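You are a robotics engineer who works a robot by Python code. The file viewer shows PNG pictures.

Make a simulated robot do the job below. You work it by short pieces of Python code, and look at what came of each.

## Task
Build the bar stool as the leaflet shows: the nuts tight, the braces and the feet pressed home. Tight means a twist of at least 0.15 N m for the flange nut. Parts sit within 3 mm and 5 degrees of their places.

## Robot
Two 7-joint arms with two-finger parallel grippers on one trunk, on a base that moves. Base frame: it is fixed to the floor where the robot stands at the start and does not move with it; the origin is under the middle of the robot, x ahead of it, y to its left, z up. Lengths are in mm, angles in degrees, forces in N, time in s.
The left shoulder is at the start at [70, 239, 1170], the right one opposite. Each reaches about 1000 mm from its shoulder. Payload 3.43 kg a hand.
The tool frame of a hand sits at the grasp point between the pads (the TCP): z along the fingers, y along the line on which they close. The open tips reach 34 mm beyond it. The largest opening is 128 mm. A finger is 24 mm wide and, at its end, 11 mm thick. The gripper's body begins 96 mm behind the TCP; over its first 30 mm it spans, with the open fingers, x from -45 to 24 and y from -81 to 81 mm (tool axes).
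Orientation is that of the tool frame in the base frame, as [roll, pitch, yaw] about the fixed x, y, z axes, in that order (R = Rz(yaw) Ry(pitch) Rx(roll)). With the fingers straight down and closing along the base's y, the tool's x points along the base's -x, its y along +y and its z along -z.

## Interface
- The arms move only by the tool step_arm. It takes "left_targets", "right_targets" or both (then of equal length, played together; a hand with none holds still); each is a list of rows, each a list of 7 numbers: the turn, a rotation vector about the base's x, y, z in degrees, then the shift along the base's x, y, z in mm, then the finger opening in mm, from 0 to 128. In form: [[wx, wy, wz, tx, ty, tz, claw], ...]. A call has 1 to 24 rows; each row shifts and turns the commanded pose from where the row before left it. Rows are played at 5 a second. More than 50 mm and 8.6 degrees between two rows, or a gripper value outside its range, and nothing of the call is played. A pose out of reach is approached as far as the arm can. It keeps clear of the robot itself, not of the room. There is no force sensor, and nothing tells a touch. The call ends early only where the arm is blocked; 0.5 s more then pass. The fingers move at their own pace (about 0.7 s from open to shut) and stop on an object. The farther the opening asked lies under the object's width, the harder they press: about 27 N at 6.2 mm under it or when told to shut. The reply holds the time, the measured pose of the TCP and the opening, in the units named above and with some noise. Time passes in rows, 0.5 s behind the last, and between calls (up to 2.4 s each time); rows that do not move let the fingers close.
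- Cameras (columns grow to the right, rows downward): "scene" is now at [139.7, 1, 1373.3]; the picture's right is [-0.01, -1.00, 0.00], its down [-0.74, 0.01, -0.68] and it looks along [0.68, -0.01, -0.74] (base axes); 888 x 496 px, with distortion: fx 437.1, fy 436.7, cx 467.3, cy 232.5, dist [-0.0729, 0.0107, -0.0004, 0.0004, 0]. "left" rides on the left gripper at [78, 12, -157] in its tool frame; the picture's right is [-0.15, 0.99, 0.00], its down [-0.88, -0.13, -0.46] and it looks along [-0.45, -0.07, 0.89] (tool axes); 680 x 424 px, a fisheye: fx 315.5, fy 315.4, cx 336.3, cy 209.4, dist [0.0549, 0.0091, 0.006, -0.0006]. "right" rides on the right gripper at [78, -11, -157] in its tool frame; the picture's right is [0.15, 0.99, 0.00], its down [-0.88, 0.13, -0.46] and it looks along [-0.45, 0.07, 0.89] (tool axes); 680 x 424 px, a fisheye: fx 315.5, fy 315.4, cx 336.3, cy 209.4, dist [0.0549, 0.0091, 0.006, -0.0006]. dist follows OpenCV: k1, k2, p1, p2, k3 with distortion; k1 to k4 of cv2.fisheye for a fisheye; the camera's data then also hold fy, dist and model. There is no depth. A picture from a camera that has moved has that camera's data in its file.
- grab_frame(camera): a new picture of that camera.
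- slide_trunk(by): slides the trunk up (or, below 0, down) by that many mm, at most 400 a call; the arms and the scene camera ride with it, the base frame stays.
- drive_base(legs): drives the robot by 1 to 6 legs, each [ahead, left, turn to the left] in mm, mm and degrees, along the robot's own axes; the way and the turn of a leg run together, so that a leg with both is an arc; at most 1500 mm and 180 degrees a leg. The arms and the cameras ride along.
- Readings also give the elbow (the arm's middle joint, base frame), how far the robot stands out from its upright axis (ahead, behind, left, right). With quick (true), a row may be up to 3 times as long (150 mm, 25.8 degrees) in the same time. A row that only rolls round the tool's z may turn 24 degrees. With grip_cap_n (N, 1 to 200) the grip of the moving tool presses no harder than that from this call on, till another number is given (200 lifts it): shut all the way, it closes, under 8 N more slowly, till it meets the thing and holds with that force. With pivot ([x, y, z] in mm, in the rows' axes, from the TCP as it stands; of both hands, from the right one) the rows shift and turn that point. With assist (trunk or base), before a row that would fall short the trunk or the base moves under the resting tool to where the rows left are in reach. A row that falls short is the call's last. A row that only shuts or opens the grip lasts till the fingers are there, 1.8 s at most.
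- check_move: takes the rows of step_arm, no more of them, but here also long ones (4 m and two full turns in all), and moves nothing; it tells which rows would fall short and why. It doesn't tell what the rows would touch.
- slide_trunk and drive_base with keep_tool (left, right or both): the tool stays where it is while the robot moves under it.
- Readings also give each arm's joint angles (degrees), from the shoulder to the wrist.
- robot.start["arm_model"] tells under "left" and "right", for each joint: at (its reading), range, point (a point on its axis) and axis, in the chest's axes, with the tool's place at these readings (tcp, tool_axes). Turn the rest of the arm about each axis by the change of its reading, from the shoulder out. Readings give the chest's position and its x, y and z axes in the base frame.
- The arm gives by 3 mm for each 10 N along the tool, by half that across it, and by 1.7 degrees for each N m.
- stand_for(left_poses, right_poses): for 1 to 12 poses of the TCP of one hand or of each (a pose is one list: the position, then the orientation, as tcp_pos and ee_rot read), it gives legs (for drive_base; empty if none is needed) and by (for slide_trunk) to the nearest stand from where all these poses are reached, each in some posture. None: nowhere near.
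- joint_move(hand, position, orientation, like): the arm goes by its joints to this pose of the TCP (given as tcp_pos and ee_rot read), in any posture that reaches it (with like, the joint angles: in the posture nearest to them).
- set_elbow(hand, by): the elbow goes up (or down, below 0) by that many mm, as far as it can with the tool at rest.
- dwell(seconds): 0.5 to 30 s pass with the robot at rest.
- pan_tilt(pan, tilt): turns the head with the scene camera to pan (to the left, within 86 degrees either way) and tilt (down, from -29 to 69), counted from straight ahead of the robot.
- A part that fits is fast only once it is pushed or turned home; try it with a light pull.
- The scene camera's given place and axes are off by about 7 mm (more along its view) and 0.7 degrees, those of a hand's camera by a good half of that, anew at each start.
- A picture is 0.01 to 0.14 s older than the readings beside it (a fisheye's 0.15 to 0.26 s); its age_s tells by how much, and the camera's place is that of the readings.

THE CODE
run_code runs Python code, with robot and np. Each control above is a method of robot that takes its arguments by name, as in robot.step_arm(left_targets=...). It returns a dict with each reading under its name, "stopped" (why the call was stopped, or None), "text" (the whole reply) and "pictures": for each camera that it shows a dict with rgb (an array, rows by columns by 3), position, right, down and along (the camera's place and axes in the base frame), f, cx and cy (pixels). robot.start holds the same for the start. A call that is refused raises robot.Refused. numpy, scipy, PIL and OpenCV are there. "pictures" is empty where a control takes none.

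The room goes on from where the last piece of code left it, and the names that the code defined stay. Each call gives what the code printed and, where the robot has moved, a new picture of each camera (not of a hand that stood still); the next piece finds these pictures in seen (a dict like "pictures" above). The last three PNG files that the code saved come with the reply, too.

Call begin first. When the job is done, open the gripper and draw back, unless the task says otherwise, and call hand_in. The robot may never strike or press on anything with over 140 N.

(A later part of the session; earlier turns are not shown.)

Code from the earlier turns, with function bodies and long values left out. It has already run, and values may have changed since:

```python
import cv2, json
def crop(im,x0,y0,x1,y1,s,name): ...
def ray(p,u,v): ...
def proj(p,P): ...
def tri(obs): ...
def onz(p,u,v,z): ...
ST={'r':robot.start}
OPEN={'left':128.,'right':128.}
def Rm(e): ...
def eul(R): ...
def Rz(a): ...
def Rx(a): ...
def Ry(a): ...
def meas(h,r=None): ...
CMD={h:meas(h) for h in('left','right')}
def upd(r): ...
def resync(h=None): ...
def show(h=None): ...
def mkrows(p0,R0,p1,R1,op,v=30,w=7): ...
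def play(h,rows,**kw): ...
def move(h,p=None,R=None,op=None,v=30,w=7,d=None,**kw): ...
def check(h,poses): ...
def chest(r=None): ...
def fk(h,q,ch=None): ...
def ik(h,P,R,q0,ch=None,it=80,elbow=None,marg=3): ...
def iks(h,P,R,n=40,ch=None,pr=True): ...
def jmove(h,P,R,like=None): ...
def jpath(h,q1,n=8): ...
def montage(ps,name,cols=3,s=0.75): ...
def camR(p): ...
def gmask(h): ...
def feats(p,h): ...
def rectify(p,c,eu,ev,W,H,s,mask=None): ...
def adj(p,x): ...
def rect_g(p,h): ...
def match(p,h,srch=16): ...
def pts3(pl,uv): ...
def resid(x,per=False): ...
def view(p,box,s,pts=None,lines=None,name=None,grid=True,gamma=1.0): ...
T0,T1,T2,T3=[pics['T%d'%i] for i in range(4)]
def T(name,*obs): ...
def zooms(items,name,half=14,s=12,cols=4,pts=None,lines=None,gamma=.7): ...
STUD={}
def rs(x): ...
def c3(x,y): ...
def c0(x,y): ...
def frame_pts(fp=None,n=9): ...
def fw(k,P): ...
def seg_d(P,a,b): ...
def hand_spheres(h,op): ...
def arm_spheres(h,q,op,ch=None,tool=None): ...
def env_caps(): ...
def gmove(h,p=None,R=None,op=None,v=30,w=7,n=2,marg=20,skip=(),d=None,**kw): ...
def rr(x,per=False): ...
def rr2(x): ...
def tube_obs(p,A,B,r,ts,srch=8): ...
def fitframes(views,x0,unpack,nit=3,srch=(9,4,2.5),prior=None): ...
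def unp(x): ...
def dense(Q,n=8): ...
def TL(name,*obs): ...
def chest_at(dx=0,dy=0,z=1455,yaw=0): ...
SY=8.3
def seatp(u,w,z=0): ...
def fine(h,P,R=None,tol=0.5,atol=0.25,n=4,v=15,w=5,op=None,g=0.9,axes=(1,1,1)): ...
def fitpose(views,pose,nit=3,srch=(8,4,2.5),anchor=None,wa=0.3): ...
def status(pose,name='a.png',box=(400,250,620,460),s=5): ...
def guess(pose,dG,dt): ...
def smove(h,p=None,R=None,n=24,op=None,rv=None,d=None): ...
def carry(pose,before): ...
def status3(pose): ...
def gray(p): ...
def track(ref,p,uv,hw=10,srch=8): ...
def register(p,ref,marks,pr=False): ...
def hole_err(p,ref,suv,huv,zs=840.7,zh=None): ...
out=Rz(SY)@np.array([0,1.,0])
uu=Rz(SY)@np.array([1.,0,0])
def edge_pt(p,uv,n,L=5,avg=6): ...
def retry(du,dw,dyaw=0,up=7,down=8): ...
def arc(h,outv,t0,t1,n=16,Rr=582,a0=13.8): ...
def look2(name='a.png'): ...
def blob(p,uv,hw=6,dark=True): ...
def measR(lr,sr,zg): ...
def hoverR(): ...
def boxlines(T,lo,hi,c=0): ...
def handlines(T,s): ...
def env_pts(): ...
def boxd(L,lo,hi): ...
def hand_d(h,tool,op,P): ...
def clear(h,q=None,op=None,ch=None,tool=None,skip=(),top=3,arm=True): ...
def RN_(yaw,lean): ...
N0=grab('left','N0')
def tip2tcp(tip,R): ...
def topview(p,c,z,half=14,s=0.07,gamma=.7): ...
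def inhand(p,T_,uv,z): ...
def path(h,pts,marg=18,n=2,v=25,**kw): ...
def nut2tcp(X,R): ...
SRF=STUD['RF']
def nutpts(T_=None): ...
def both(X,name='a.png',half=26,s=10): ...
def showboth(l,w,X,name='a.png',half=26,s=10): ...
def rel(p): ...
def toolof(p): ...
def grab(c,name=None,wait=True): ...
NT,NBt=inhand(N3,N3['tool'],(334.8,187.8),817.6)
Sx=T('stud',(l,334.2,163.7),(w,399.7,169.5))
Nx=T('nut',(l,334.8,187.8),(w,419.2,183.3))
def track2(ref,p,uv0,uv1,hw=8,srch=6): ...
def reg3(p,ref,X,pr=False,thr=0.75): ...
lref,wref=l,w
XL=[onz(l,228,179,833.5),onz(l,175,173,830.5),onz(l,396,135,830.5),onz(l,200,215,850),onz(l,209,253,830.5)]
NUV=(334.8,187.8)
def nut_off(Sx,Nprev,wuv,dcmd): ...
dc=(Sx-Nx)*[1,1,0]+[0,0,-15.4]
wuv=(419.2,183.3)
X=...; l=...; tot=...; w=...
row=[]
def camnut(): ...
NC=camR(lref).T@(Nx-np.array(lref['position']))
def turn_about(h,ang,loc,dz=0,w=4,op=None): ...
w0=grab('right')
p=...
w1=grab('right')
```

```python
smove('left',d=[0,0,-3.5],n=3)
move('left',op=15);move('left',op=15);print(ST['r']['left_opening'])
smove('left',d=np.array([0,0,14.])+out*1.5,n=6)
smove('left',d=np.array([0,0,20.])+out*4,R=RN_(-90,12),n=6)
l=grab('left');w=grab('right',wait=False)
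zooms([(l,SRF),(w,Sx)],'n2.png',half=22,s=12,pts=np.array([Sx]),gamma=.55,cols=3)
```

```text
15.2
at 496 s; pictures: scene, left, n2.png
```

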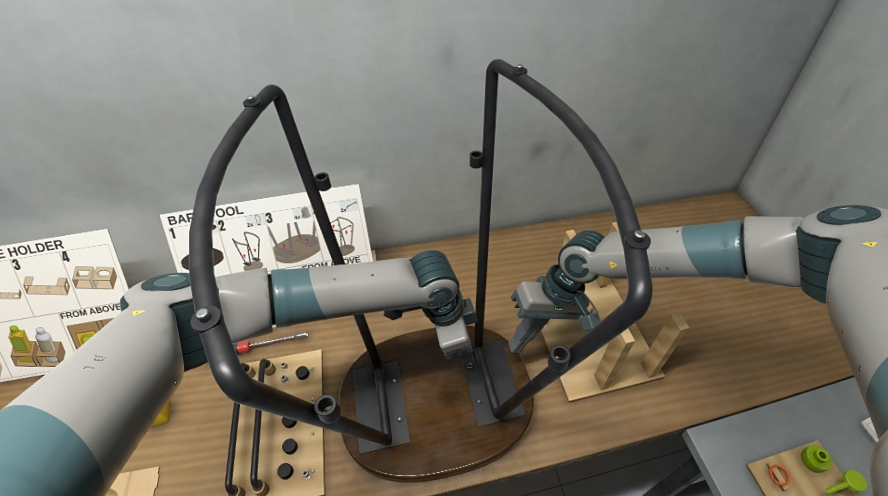

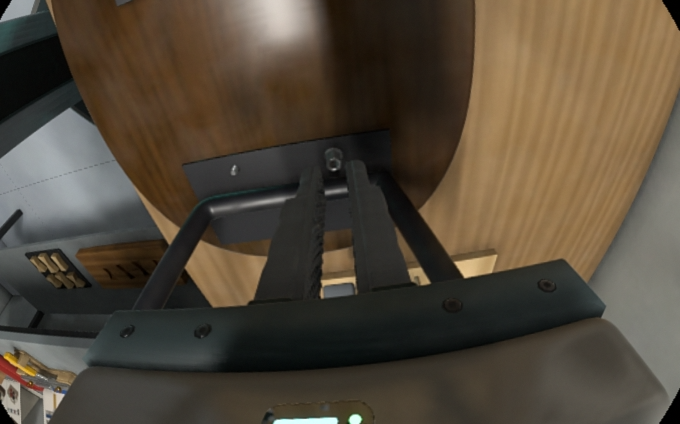

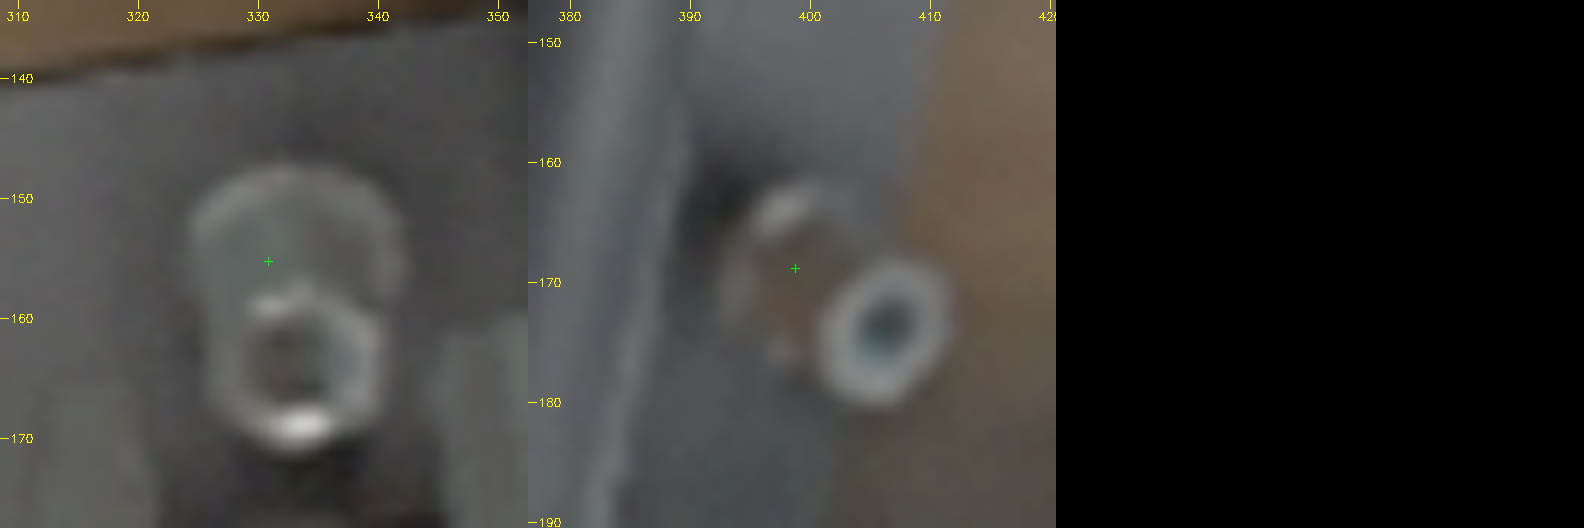

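```python
WRF=w
R=RN_(-90,12)
ok=path('left',[(seatp(0,-30,120),R),(seatp(0,100,130),R),(seatp(0,260,130),R)],marg=12,n=3)
NC_=T('nutC',(T0,367.7,246.7),(T1,381,186),(N0,352.5,137.5));ND_=T('nutD',(T0,372,267.5),(T1,386.5,219),(N0,388.7,130));NA_=T('nutA',(T0,290.3,68),(T2,296.3,112.5),(T3,203.5,35.5),(N0,166,215))
def hover_nut(X,yaw,lean,z=840,op=20):
    R=RN_(yaw,lean);gmove('left',tip2tcp([X[0],X[1],z+40],R),R,op=op,n=4,marg=3);gmove('left',tip2tcp([X[0],X[1],z],R),R,n=4,v=12,marg=2);return grab('left')
p=hover_nut(NC_,-90,12,850)
montage([topview(q,NC_,817.6) for q in(T1,N0,p)],'n2.png',4,1);print(p['tool'][0]-CMD['left'][0])
```

```text
[ -2. -31. 121.] elb [-36. 347. 426.] [(80, ('upper', 'frame1')), (83, ('finger', 'frame2'))]
[ -2. 101. 132.] elb [-69. 469. 451.] [(48, ('body', 'frame1')), (64, ('finger', 'frame1'))]
[ -1. 260. 132.] elb [-143.  593.  495.] [(100, ('finger', 'braces')), (136, ('body', 'frame1'))]
nutC [727.  338.2 818.1] [[-0.5, 0.4], [-0.5, 0.5], [-0.8, -1.1]]
nutD [758.2 344.8 816.7] [[-0.4, 0.5], [-0.5, 0.2], [-0.7, -1.1]]
nutA [535.8 263.1 816.7] [[-0.9, 0.6], [0.4, 0.6], [-1.6, -0.0], [-0.2, -1.1]]
[-4.79701473  0.46287558  2.97096663]
at 508 s; pictures: scene, left, n2.png
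```

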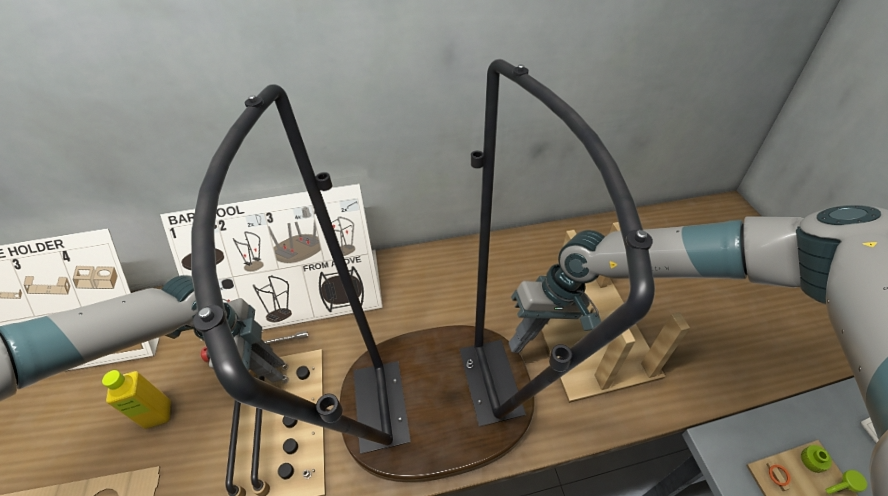

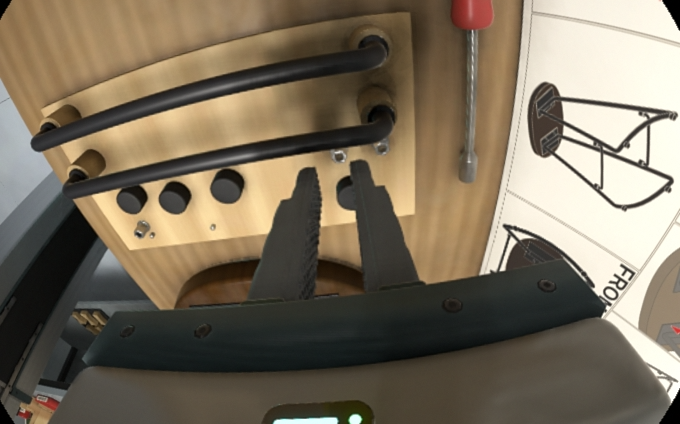

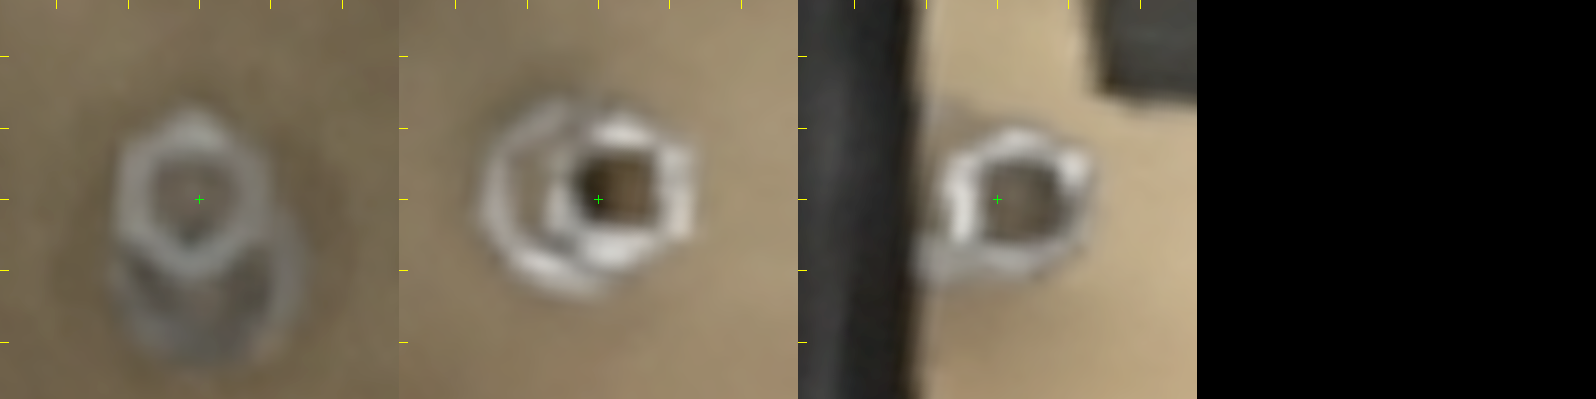

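```python
def sync(h):
    p=grab(h);P=(p['tool'][0]+p['tool_read'][0])/2;print('sync',(P-CMD[h][0]).round(1));CMD[h]=(P,p['tool'][1]);return p
sync('left')
def nut_px(p,X):
    """centre of the nut's top: a bright ring round a dark bore, found in a top view"""
    s=0.2;n=110;im=rectify(p,np.array([X[0],X[1],X[2]]),-out,-uu,n,n,s);g=cv2.cvtColor(im,cv2.COLOR_RGB2GRAY).astype(np.float32)
    yy,xx=np.mgrid[-26:27,-26:27]*s;r=np.hypot(xx,yy)
    K=((r>3.4)&(r<4.9))/((r>3.4)&(r<4.9)).sum()-(r<2.6)/(r<2.6).sum()
    c=cv2.matchTemplate(np.log(g+10),K.astype(np.float32),cv2.TM_CCORR);_,mx,_,(i,j)=cv2.minMaxLoc(c)
    return np.array(X)-out*(i+26-n/2)*s-uu*(j+26-n/2)*s
def pre_pick(X,yaw,lean,name='n2.png'):
    X=np.array([X[0],X[1],817.6]);R=RN_(yaw,lean)
    gmove('left',tip2tcp(X+[0,0,40],R),R,op=18,n=4,marg=3);gmove('left',tip2tcp(X+[0,0,8],R),R,n=4,v=10,marg=2)
    p=grab('left');Xs=nut_px(p,X);tip=p['tool'][0]+p['tool'][1][:,2]*34
    print('nut-tip',(Rz(-SY)@(Xs-tip)).round(1),clear('left',top=1))
    montage([topview(p,Xs,817.6),view(p,(305,145,365,205),7,pts=[Xs],gamma=.7)],name,4,1);return Xs,tip
Xs,tip=pre_pick(NC_,-60,-12)
```

```text
sync [-3.5  0.5  3.2]
nut-tip [-1.2  2.5 -6.9] [(13, ('finger', 'braces'))]
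at 514 s; pictures: scene, left, n2.png
```

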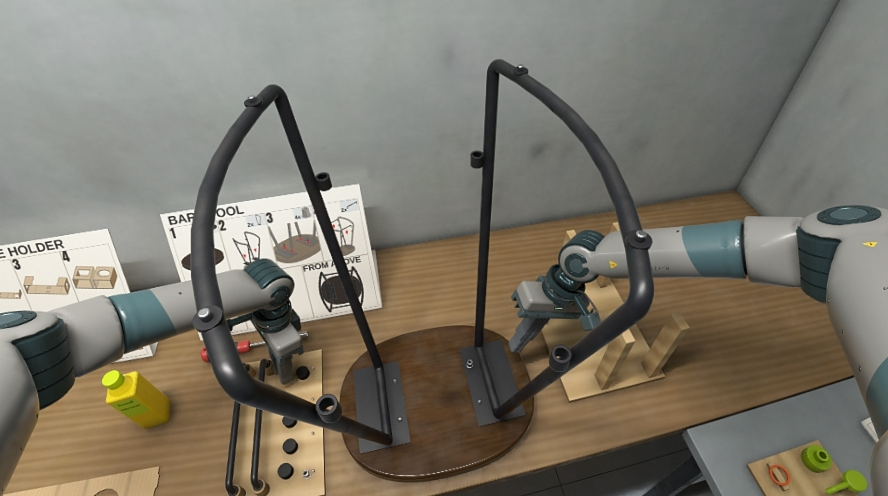

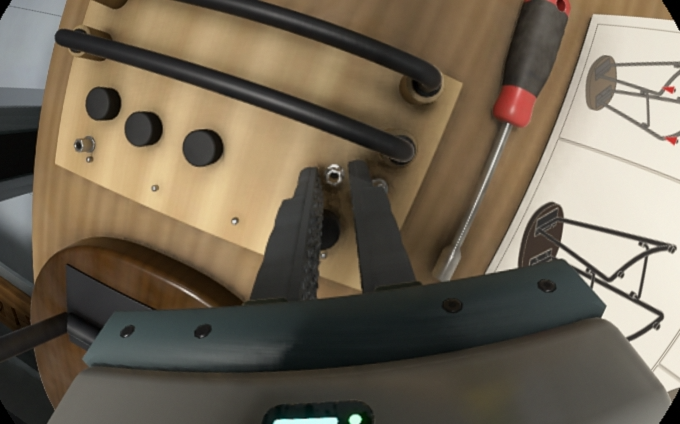

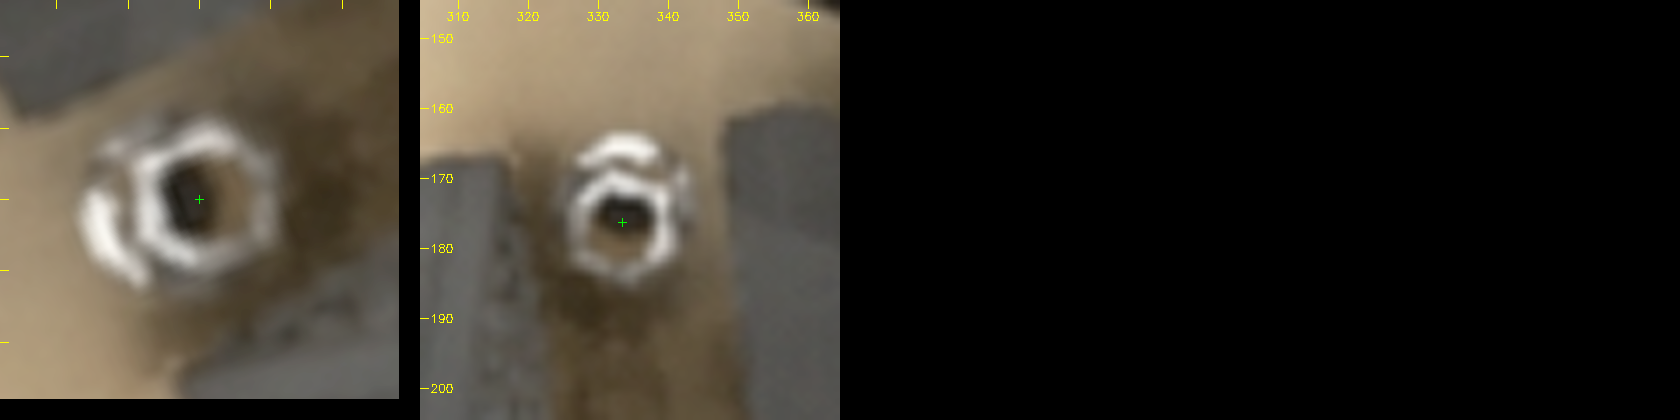

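```python
def do_pick(Xs,tip,name='n2.png'):
    d=Xs-tip;smove('left',d=d*[1,1,0],n=3);smove('left',d=[0,0,d[2]-5.8],n=6)
    move('left',op=0);move('left',op=0);pa=grab('left');print('open',ST['r']['left_opening'],'tip z',(pa['tool'][0]+pa['tool'][1][:,2]*34).round(1))
    smove('left',d=np.array([0,0,20.])-out*2,n=5);smove('left',d=np.array([0,0,55.])-out*5,n=6);pb=grab('left')
    montage([view(p,(312,158,358,204),12,gamma=.6) for p in(pa,pb)],name,4,1);return pa,pb
pa,pb=do_pick(Xs,tip)
```

```text
open 9.3 tip z [726.  338.6 809.9]
at 522 s; pictures: scene, left
```

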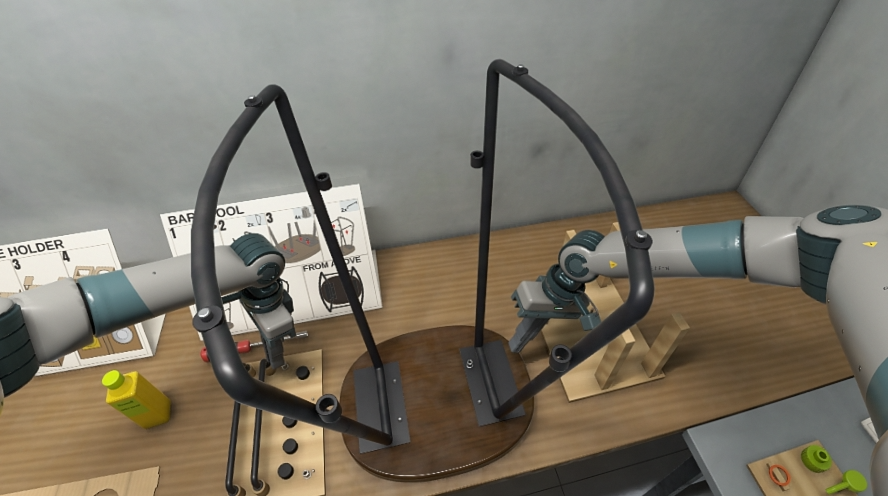

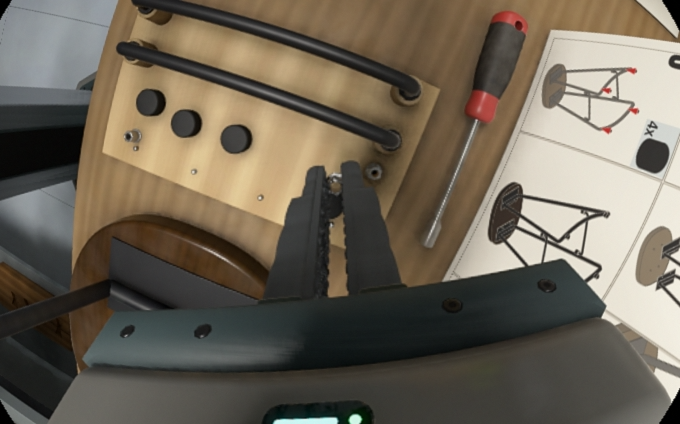

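View /workdir/runs/start0/n2.png

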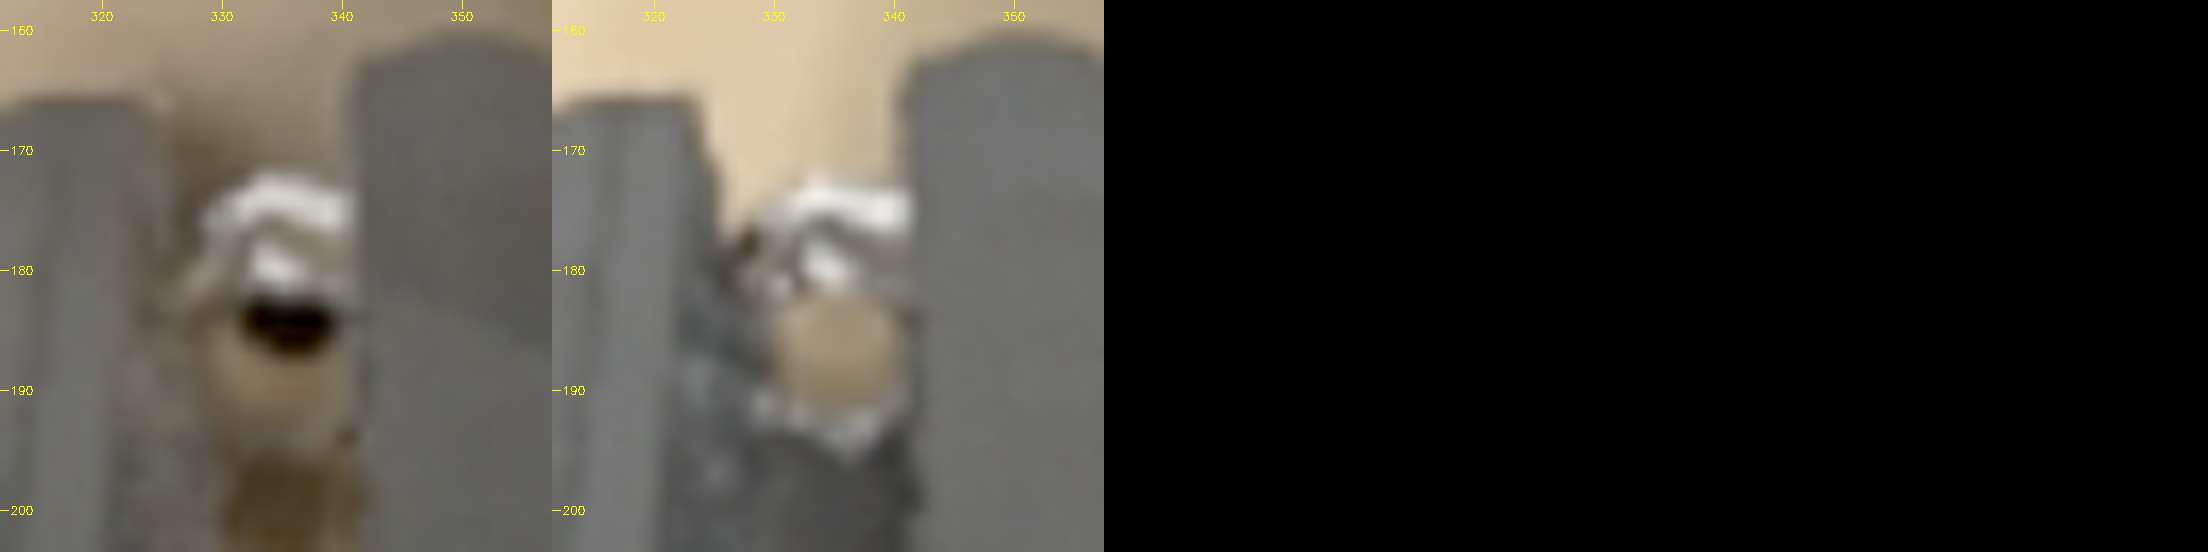

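```python
_m=montage
def montage(ps,name,cols=3,s=0.75): _m(ps,name,min(cols,len(ps)),s)
NUV=(335.2,187.2);NT,NBt=inhand(pa,pa['tool'],NUV,817.6);print(NT.round(1),NBt.round(1))
R=RN_(-90,-12)
ok=path('left',[(seatp(0,260,130),R),(seatp(0,160,135),R),(seatp(0,70,130),R)],marg=12,n=3)
ok=ok and path('left',[(nut2tcp(STUD['LF']+[0,0,40]-out*4,R),R)],marg=6)
l=grab('left');w=grab('right',wait=False)
pts=np.vstack([nutpts(l['tool']),STUD['LF']]);zooms([(l,(335,172)),(w,STUD['LF']+[0,0,25])],'n2.png',half=32,s=11,pts=pts,gamma=.55)
```

```text
[-0.1  1.2 26.1] [-2.6  1.2 37.5]
[  2. 260. 131.] elb [-83. 516. 476.] [(93, ('finger', 'braces')), (94, ('body', 'frame1'))]
[ -1. 161. 133.] elb [-49. 437. 454.] [(48, ('body', 'frame1')), (76, ('finger', 'frame1'))]
[  0.  70. 128.] elb [-35. 350. 433.] [(67, ('body', 'frame1')), (71, ('finger', 'frame1'))]
[39. 67. 86.] elb [-34. 332. 420.] [(28, ('finger', 'frame1')), (41, ('body', 'frame1'))]
at 531 s; pictures: scene, left, n2.png
```

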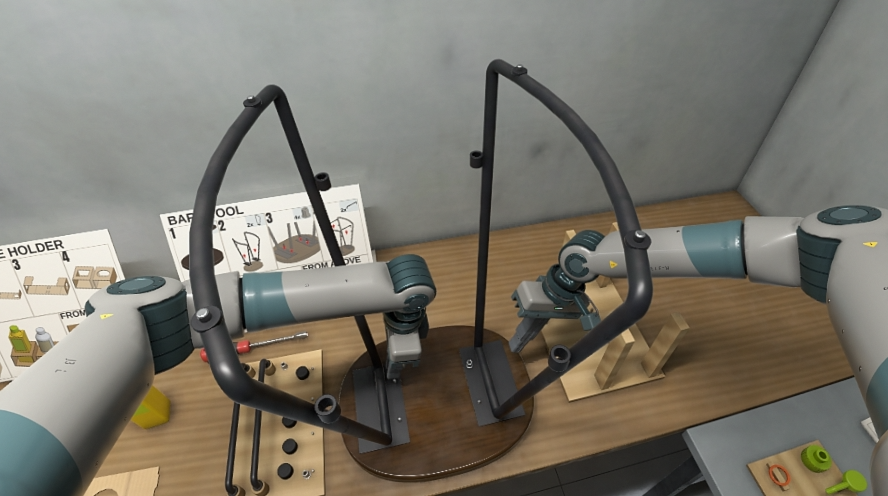

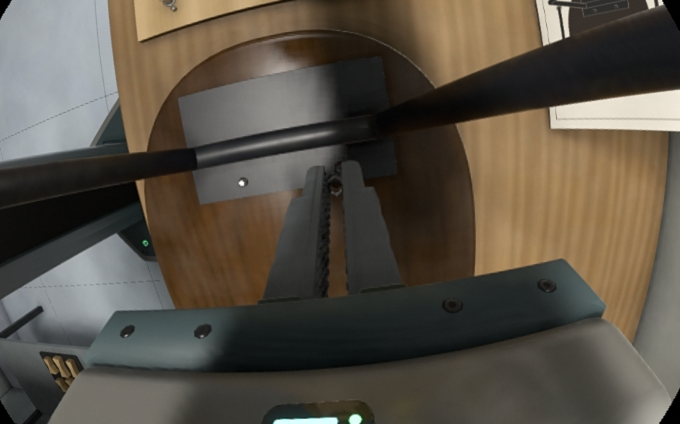

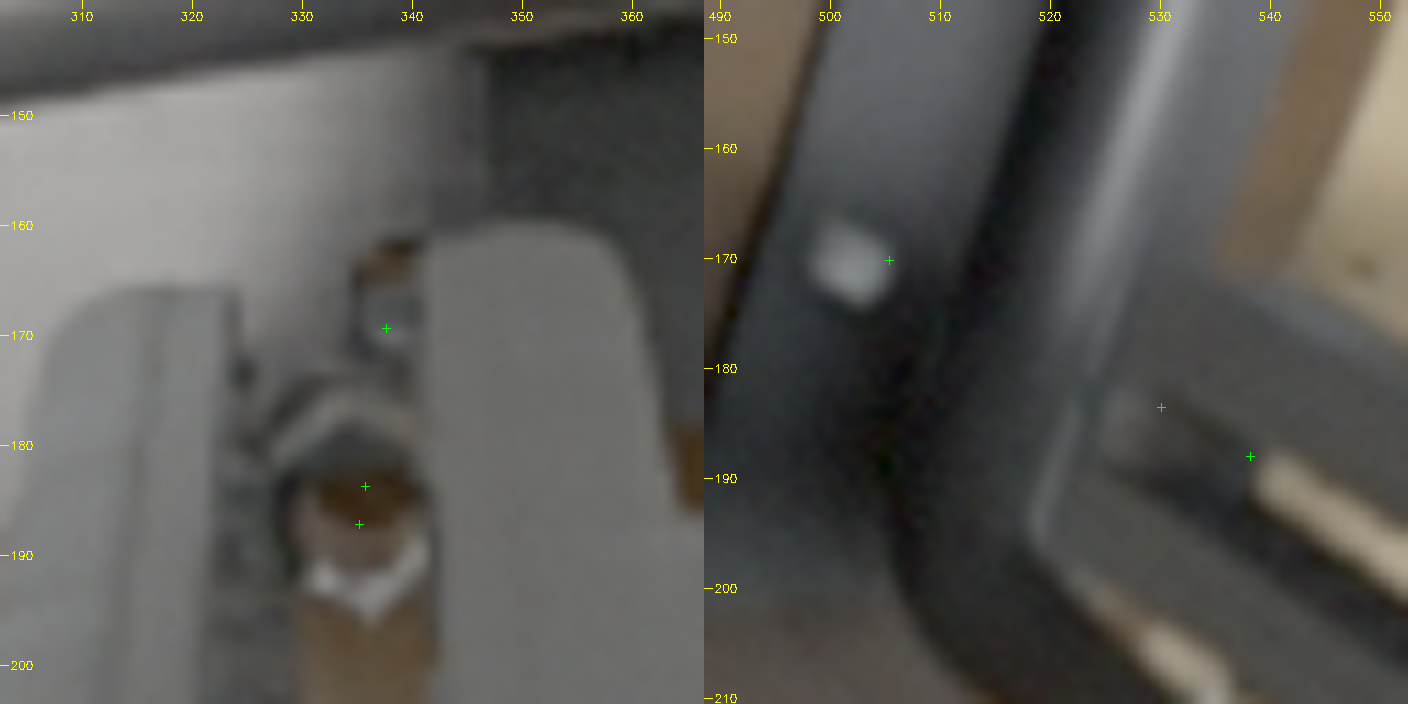

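```python
def setup_nut(l,suv,marks):
    global lref,Sx,XL,NBc
    lref=l;Sx=onz(l,*suv,840.7);XL=[onz(l,u,v,z) for u,v,z in marks]
    NBc=camR(l).T@(nutpts(l['tool'])[1]-np.array(l['position']))
def nut_err(pr=True):
    global lref
    p=grab('left');l=reg3(p,lref,XL);e=Sx-(np.array(l['position'])+camR(l)@NBc)
    if pr: print('stud-nut bottom',(Rz(-SY)@e).round(2),'cmd z',CMD['left'][0][2].round(1),'tool z',p['tool'][0][2].round(1),ST['r']['left_tcp_pos'][2])
    return e,l
def descend_nut(stops=(20,9,4)):
    global lref
    e,l=nut_err()
    for h_ in stops:
        smove('left',d=e+[0,0,h_],n=6);e,l=nut_err();lref=l
    for k in range(3):
        if np.abs(e[:2]).max()<0.45: break
        smove('left',d=e*[.8,.8,0],n=3);e,l=nut_err()
    return e,l
setup_nut(l,(338.3,168.5),[(243,182,837),(200,204,832.5),(179,98,832.5),(381,56,832.5),(397,174,832.5),(195,158,850)])
e,l=descend_nut()
w=grab('right');zooms([(l,(335,178)),(w,STUD['LF']+[0,0,5])],'n2.png',half=22,s=14,pts=np.array([Sx,Sx-e]),gamma=.55)
```

```text
stud-nut bottom [  1.27   4.09 -41.09] cmd z 917.9 tool z 918.1 918.6
stud-nut bottom [ -0.56   0.11 -18.22] cmd z 896.8 tool z 894.6 895.5
stud-nut bottom [ 0.38 -0.18 -8.51] cmd z 887.6 tool z 886.4 886.9
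stud-nut bottom [-0.26  0.9  -4.4 ] cmd z 883.1 tool z 880.1 882.0
stud-nut bottom [-0.06  0.01 -5.68] cmd z 883.1 tool z 883.2 883.0
at 540 s; pictures: scene, left, n2.png
```

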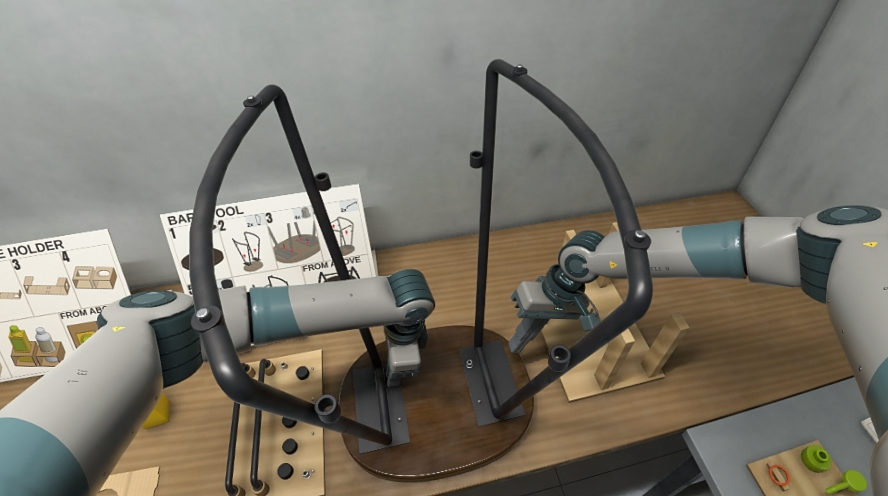

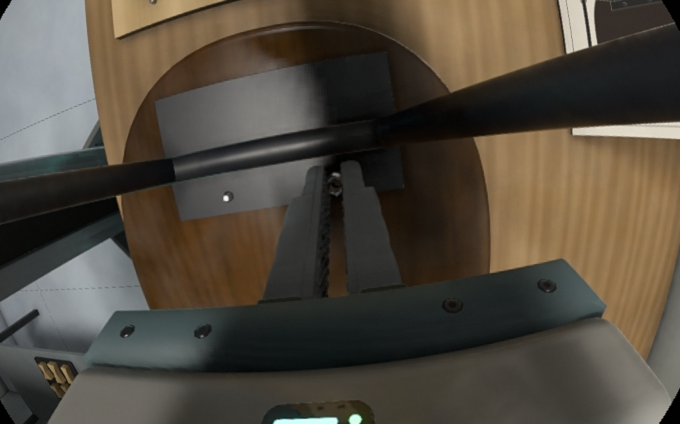

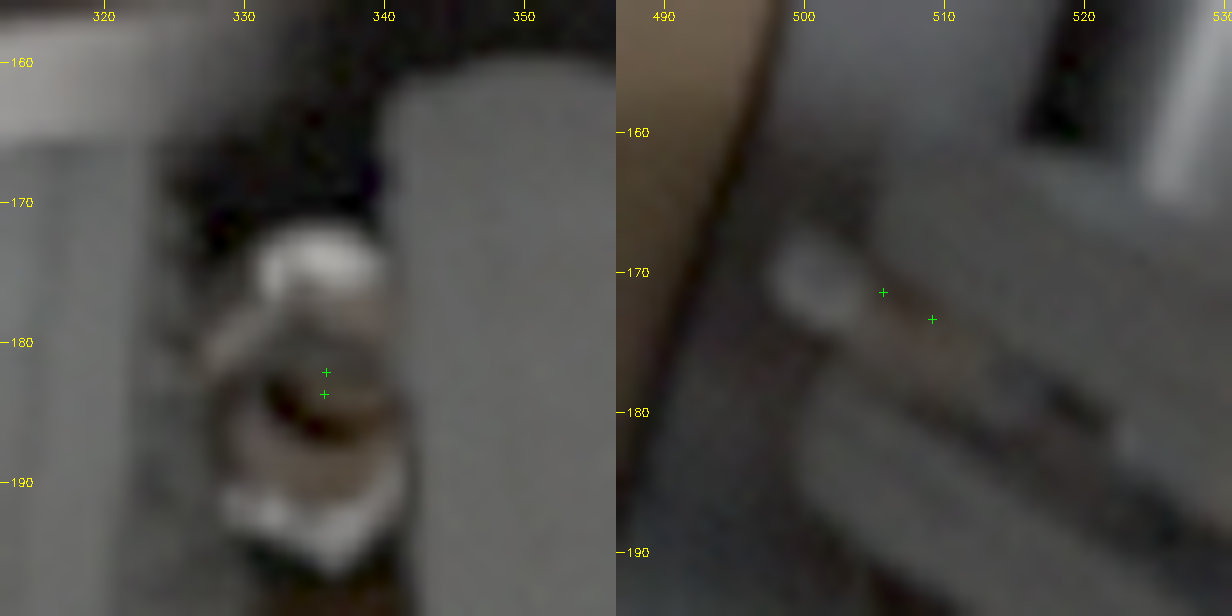

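```python
def seat_nut(e,ccw=14,cw=28):
    smove('left',d=[0,0,e[2]+1.0],n=4);e,l=nut_err()
    smove('left',d=e*[.7,.7,0]+[0,0,-2.5],n=4);e,l=nut_err()
    smove('left',d=[0,0,-3],n=4);e,l=nut_err()
    a=np.linspace(0,2*np.pi,9);c=np.vstack([[0,0],np.c_[np.cos(a),np.sin(a)]*1.5,[0,0]])
    play('left',[[0,0,0,d[0],d[1],0,0] for d in np.diff(c,axis=0)]);e,l=nut_err()
    return e,l
def turn_pull(ccw,cw,name='n2.png'):
    turn_about('left',ccw,NBt);print(clear('left',top=2));turn_about('left',-cw,NBt);print(clear('left',top=2))
    p0=grab('left');zs=[]
    for k in range(4):
        smove('left',d=[0,0,2],n=3);p=grab('left');zs.append((CMD['left'][0][2].round(1),p['tool'][0][2].round(1),ST['r']['left_tcp_pos'][2]))
    print(p0['tool'][0][2].round(1),np.array(zs).tolist())
    zooms([(p0,(335,182)),(p,(335,182))],name,half=22,s=11,gamma=.55)
e,l=seat_nut(e)
row=[]
for a in range(-30,31,10):
    Ra=Rz(a)@l['tool'][1];T_=(STUD['LF']-[0,0,2]-Ra@NBt,Ra);c=clear('left',op=9.5,tool=T_,top=2,arm=False);row.append((a,c[0][0],c[0][1][0],c[1][0],c[1][1][0]))
print(row)
```

```text
stud-nut bottom [-0.8   0.25 -0.53] cmd z 878.4 tool z 877.4 877.5
stud-nut bottom [-1.18  0.24  1.04] cmd z 875.9 tool z 875.4 876.8
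stud-nut bottom [-1.22  0.21  0.88] cmd z 872.9 tool z 876.3 876.7
stud-nut bottom [-1.19  0.09  0.96] cmd z 872.9 tool z 875.3 876.6
[(-30, -1, 'finger', 21, 'cam'), (-20, 0, 'finger', 29, 'cam'), (-10, 3, 'finger', 38, 'cam'), (0, 5, 'finger', 32, 'body'), (10, 3, 'finger', 20, 'body'), (20, 1, 'finger', 10, 'body'), (30, 0, 'finger', 4, 'body')]
at 548 s; pictures: scene, left
```

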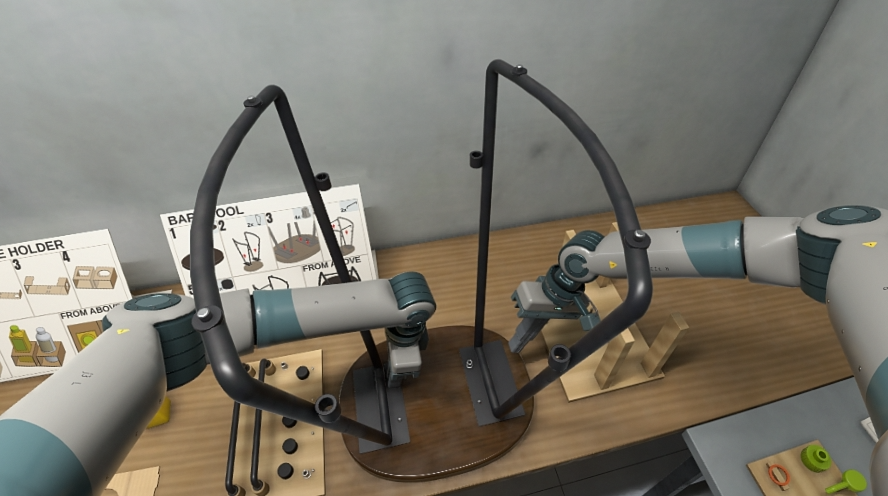

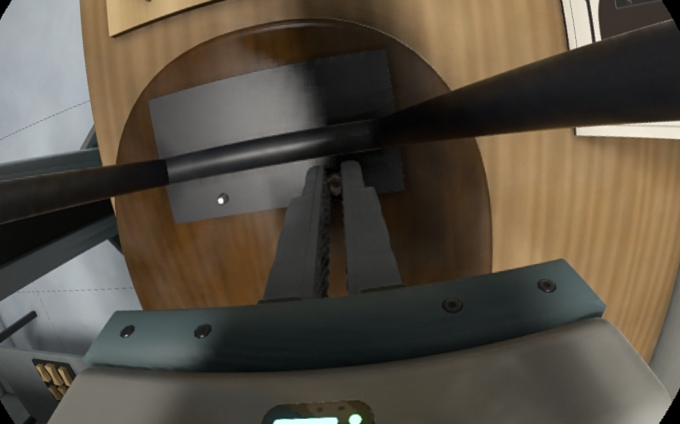

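```python
smove('left',d=[0,0,0.7],n=2)
turn_pull(13,27)
```

```text
[(4, ('finger', 'frame1')), (19, ('body', 'frame1'))]
[(2, ('finger', 'frame1')), (32, ('cam', 'frame1'))]
875.4 [[875.6, 876.0, 876.7], [877.6, 875.8, 876.7], [879.6, 875.8, 876.8], [881.6, 875.9, 875.9]]
at 557 s; pictures: scene, left, n2.png
```

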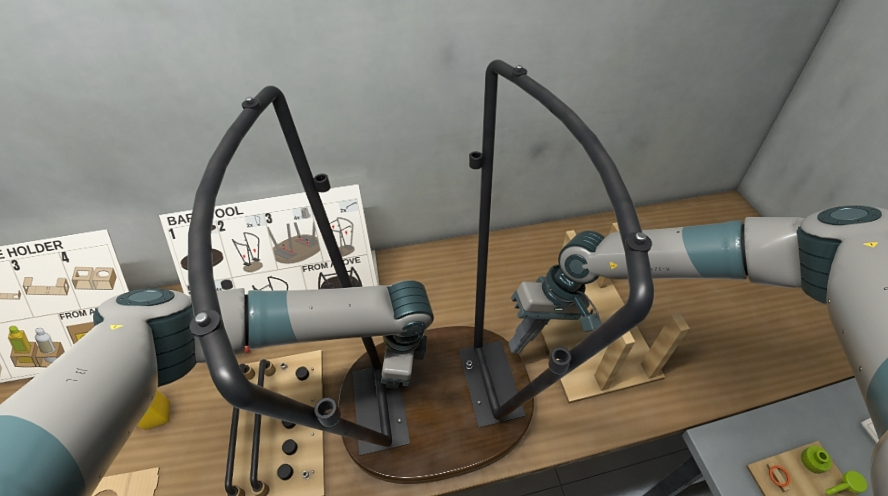

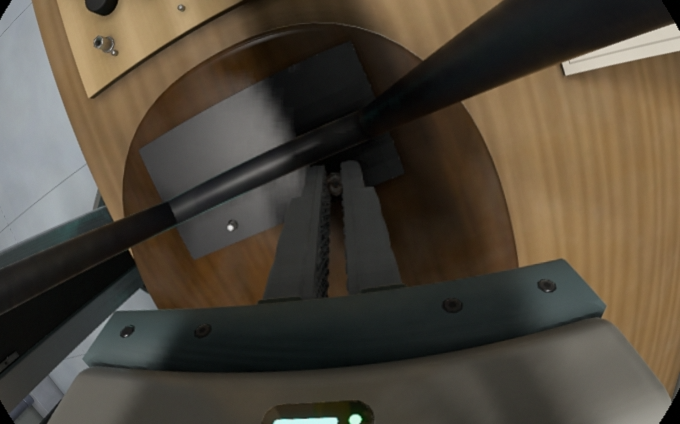

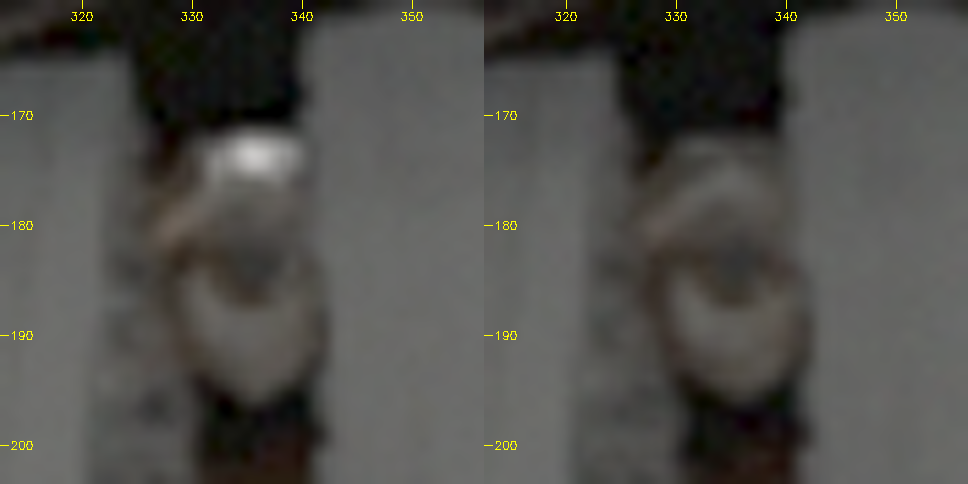

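```python
def release(side,lean):
    smove('left',d=[0,0,-5],n=3);move('left',op=15);move('left',op=15)
    smove('left',d=np.array([0,0,14.])-side*out*1.5,n=6);smove('left',d=np.array([0,0,25.])-side*out*5,R=RN_(-90,lean),n=6)
release(1,-12)
l=grab('left');w=grab('right',wait=False);WLF=w
R=RN_(-90,-12)
ok=path('left',[(seatp(0,70,130),R),(seatp(0,160,135),R),(seatp(0,260,130),R)],marg=12,n=3)
sync('left')
p=hover_nut(ND_,-90,-12,850)
montage([topview(q,ND_,817.6) for q in(T1,N0,p)]+[view(l,(312,150,358,196),8.6,gamma=.6)],'n2.png',4,1)
```

```text
[  1.  70. 129.] elb [-33. 351. 427.] [(68, ('body', 'frame1')), (68, ('finger', 'frame1'))]
[  0. 158. 133.] elb [-52. 437. 438.] [(49, ('body', 'frame1')), (74, ('finger', 'frame1'))]
[ -0. 258. 129.] elb [-93. 518. 462.] [(93, ('finger', 'braces')), (94, ('body', 'frame1'))]
sync [-1.2 -2.3 -0.5]
at 573 s; pictures: scene, left, n2.png
```

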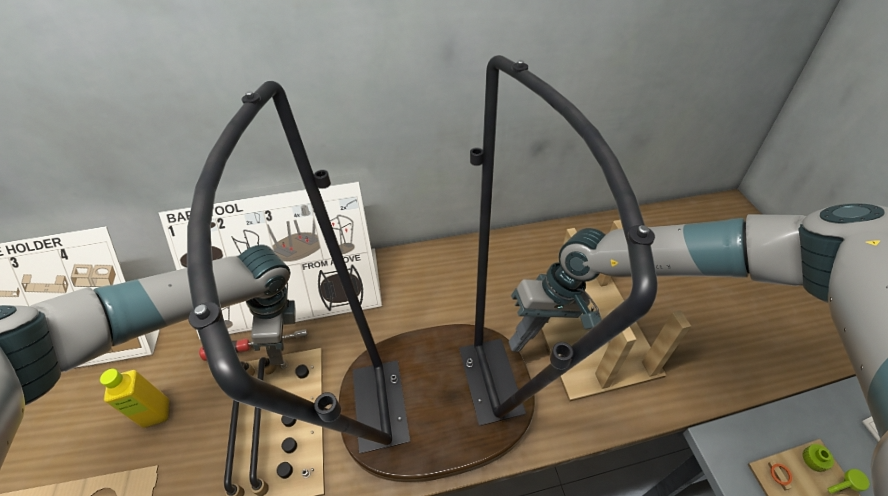

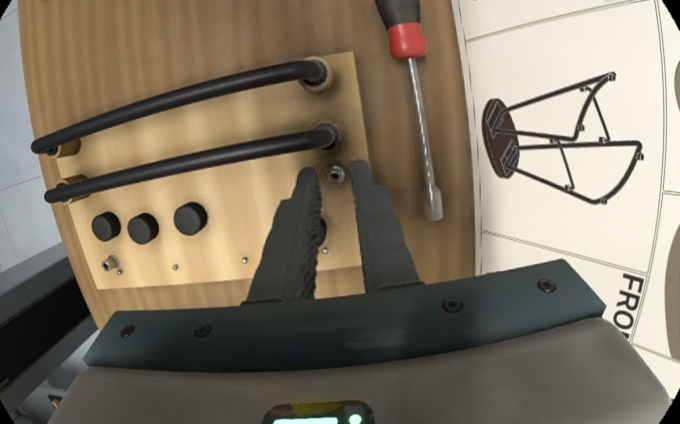

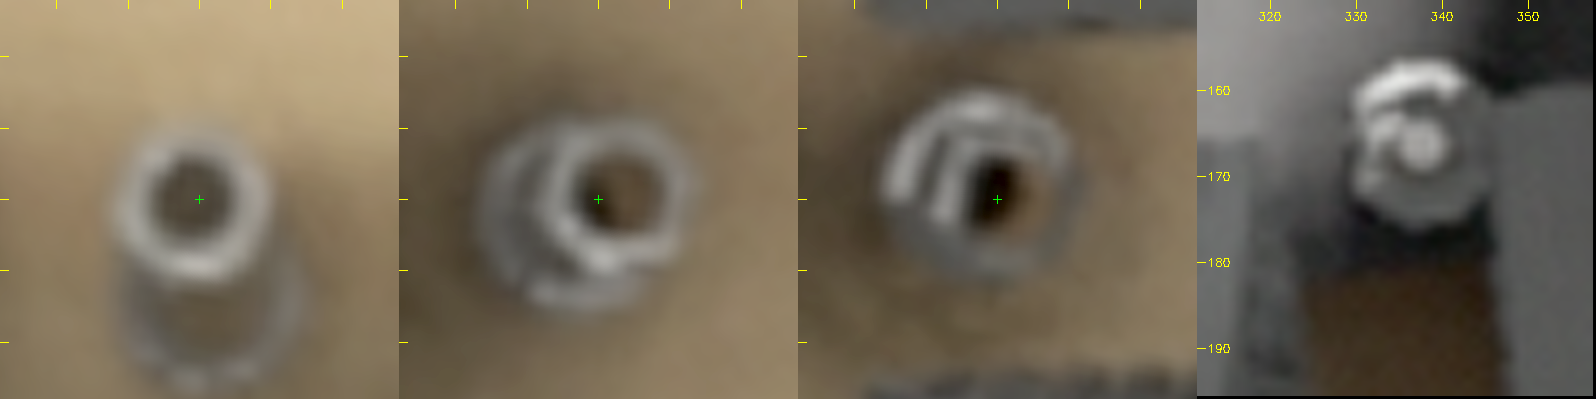

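```python
Xs,tip=pre_pick(ND_,-77,-12,'n1.png')
pa,pb=do_pick(Xs-out*1.5+[0,0,0.7],tip,'n2.png')
```

```text
nut-tip [-1.   1.8 -7. ] [(15, ('finger', 'braces'))]
open 9.3 tip z [757.5 347.2 814.1]
at 583 s; pictures: scene, left, n1.png, n2.png
```

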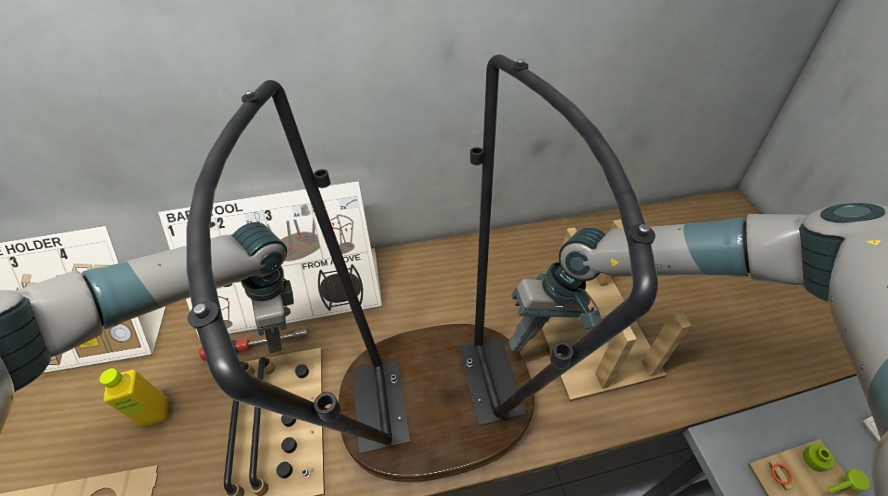

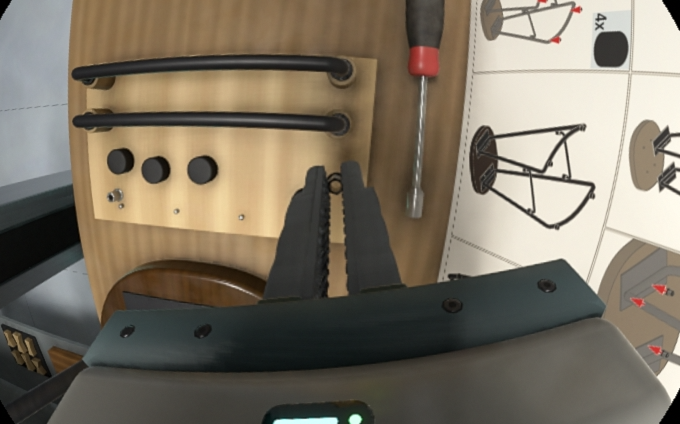

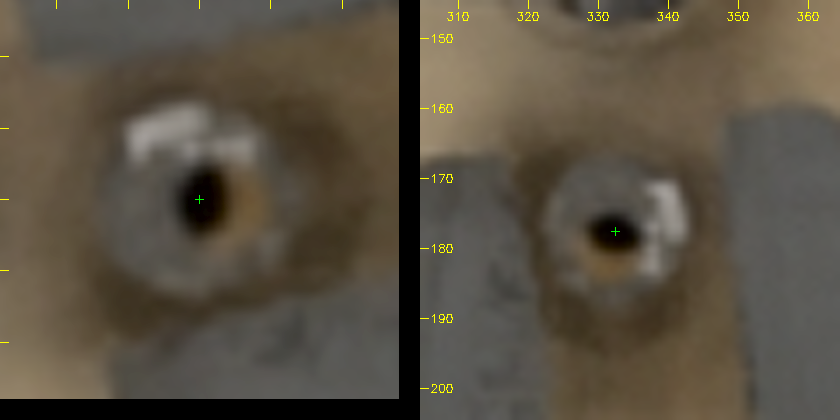

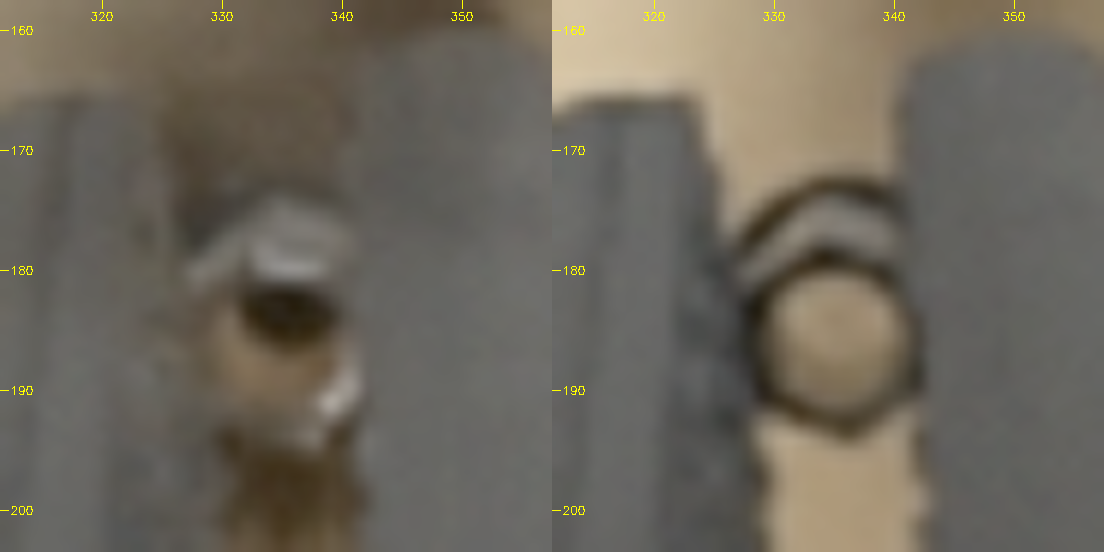

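```python
NUV=(335.0,186.0);NT,NBt=inhand(pa,pa['tool'],NUV,818.0);print(NT.round(1),NBt.round(1))
R=RN_(-90,-12)
ok=path('left',[(seatp(0,260,130),R),(seatp(0,160,135),R),(seatp(0,70,130),R)],marg=12,n=3)
ok=ok and path('left',[(nut2tcp(STUD['LN']+[0,0,36]-out*9+uu*1.5,R),R)],marg=6)
l=grab('left')
pts=np.vstack([nutpts(l['tool']),STUD['LN']]);zooms([(l,(335,172))],'n2.png',half=25,s=13,pts=pts,gamma=.55)
```

```text
[-0.8  0.9 29.8] [-3.3  1.  41.1]
[  1. 262. 129.] elb [-92. 524. 462.] [(91, ('finger', 'braces')), (95, ('body', 'frame1'))]
[ -0. 161. 136.] elb [-52. 438. 442.] [(50, ('body', 'frame1')), (78, ('finger', 'frame1'))]
[  1.  72. 130.] elb [-37. 356. 422.] [(66, ('body', 'frame1')), (70, ('finger', 'frame1'))]
[-38.  62.  86.] elb [-52. 344. 397.] [(32, ('finger', 'frame1')), (45, ('body', 'frame1'))]
at 592 s; pictures: scene, left, n2.png
```

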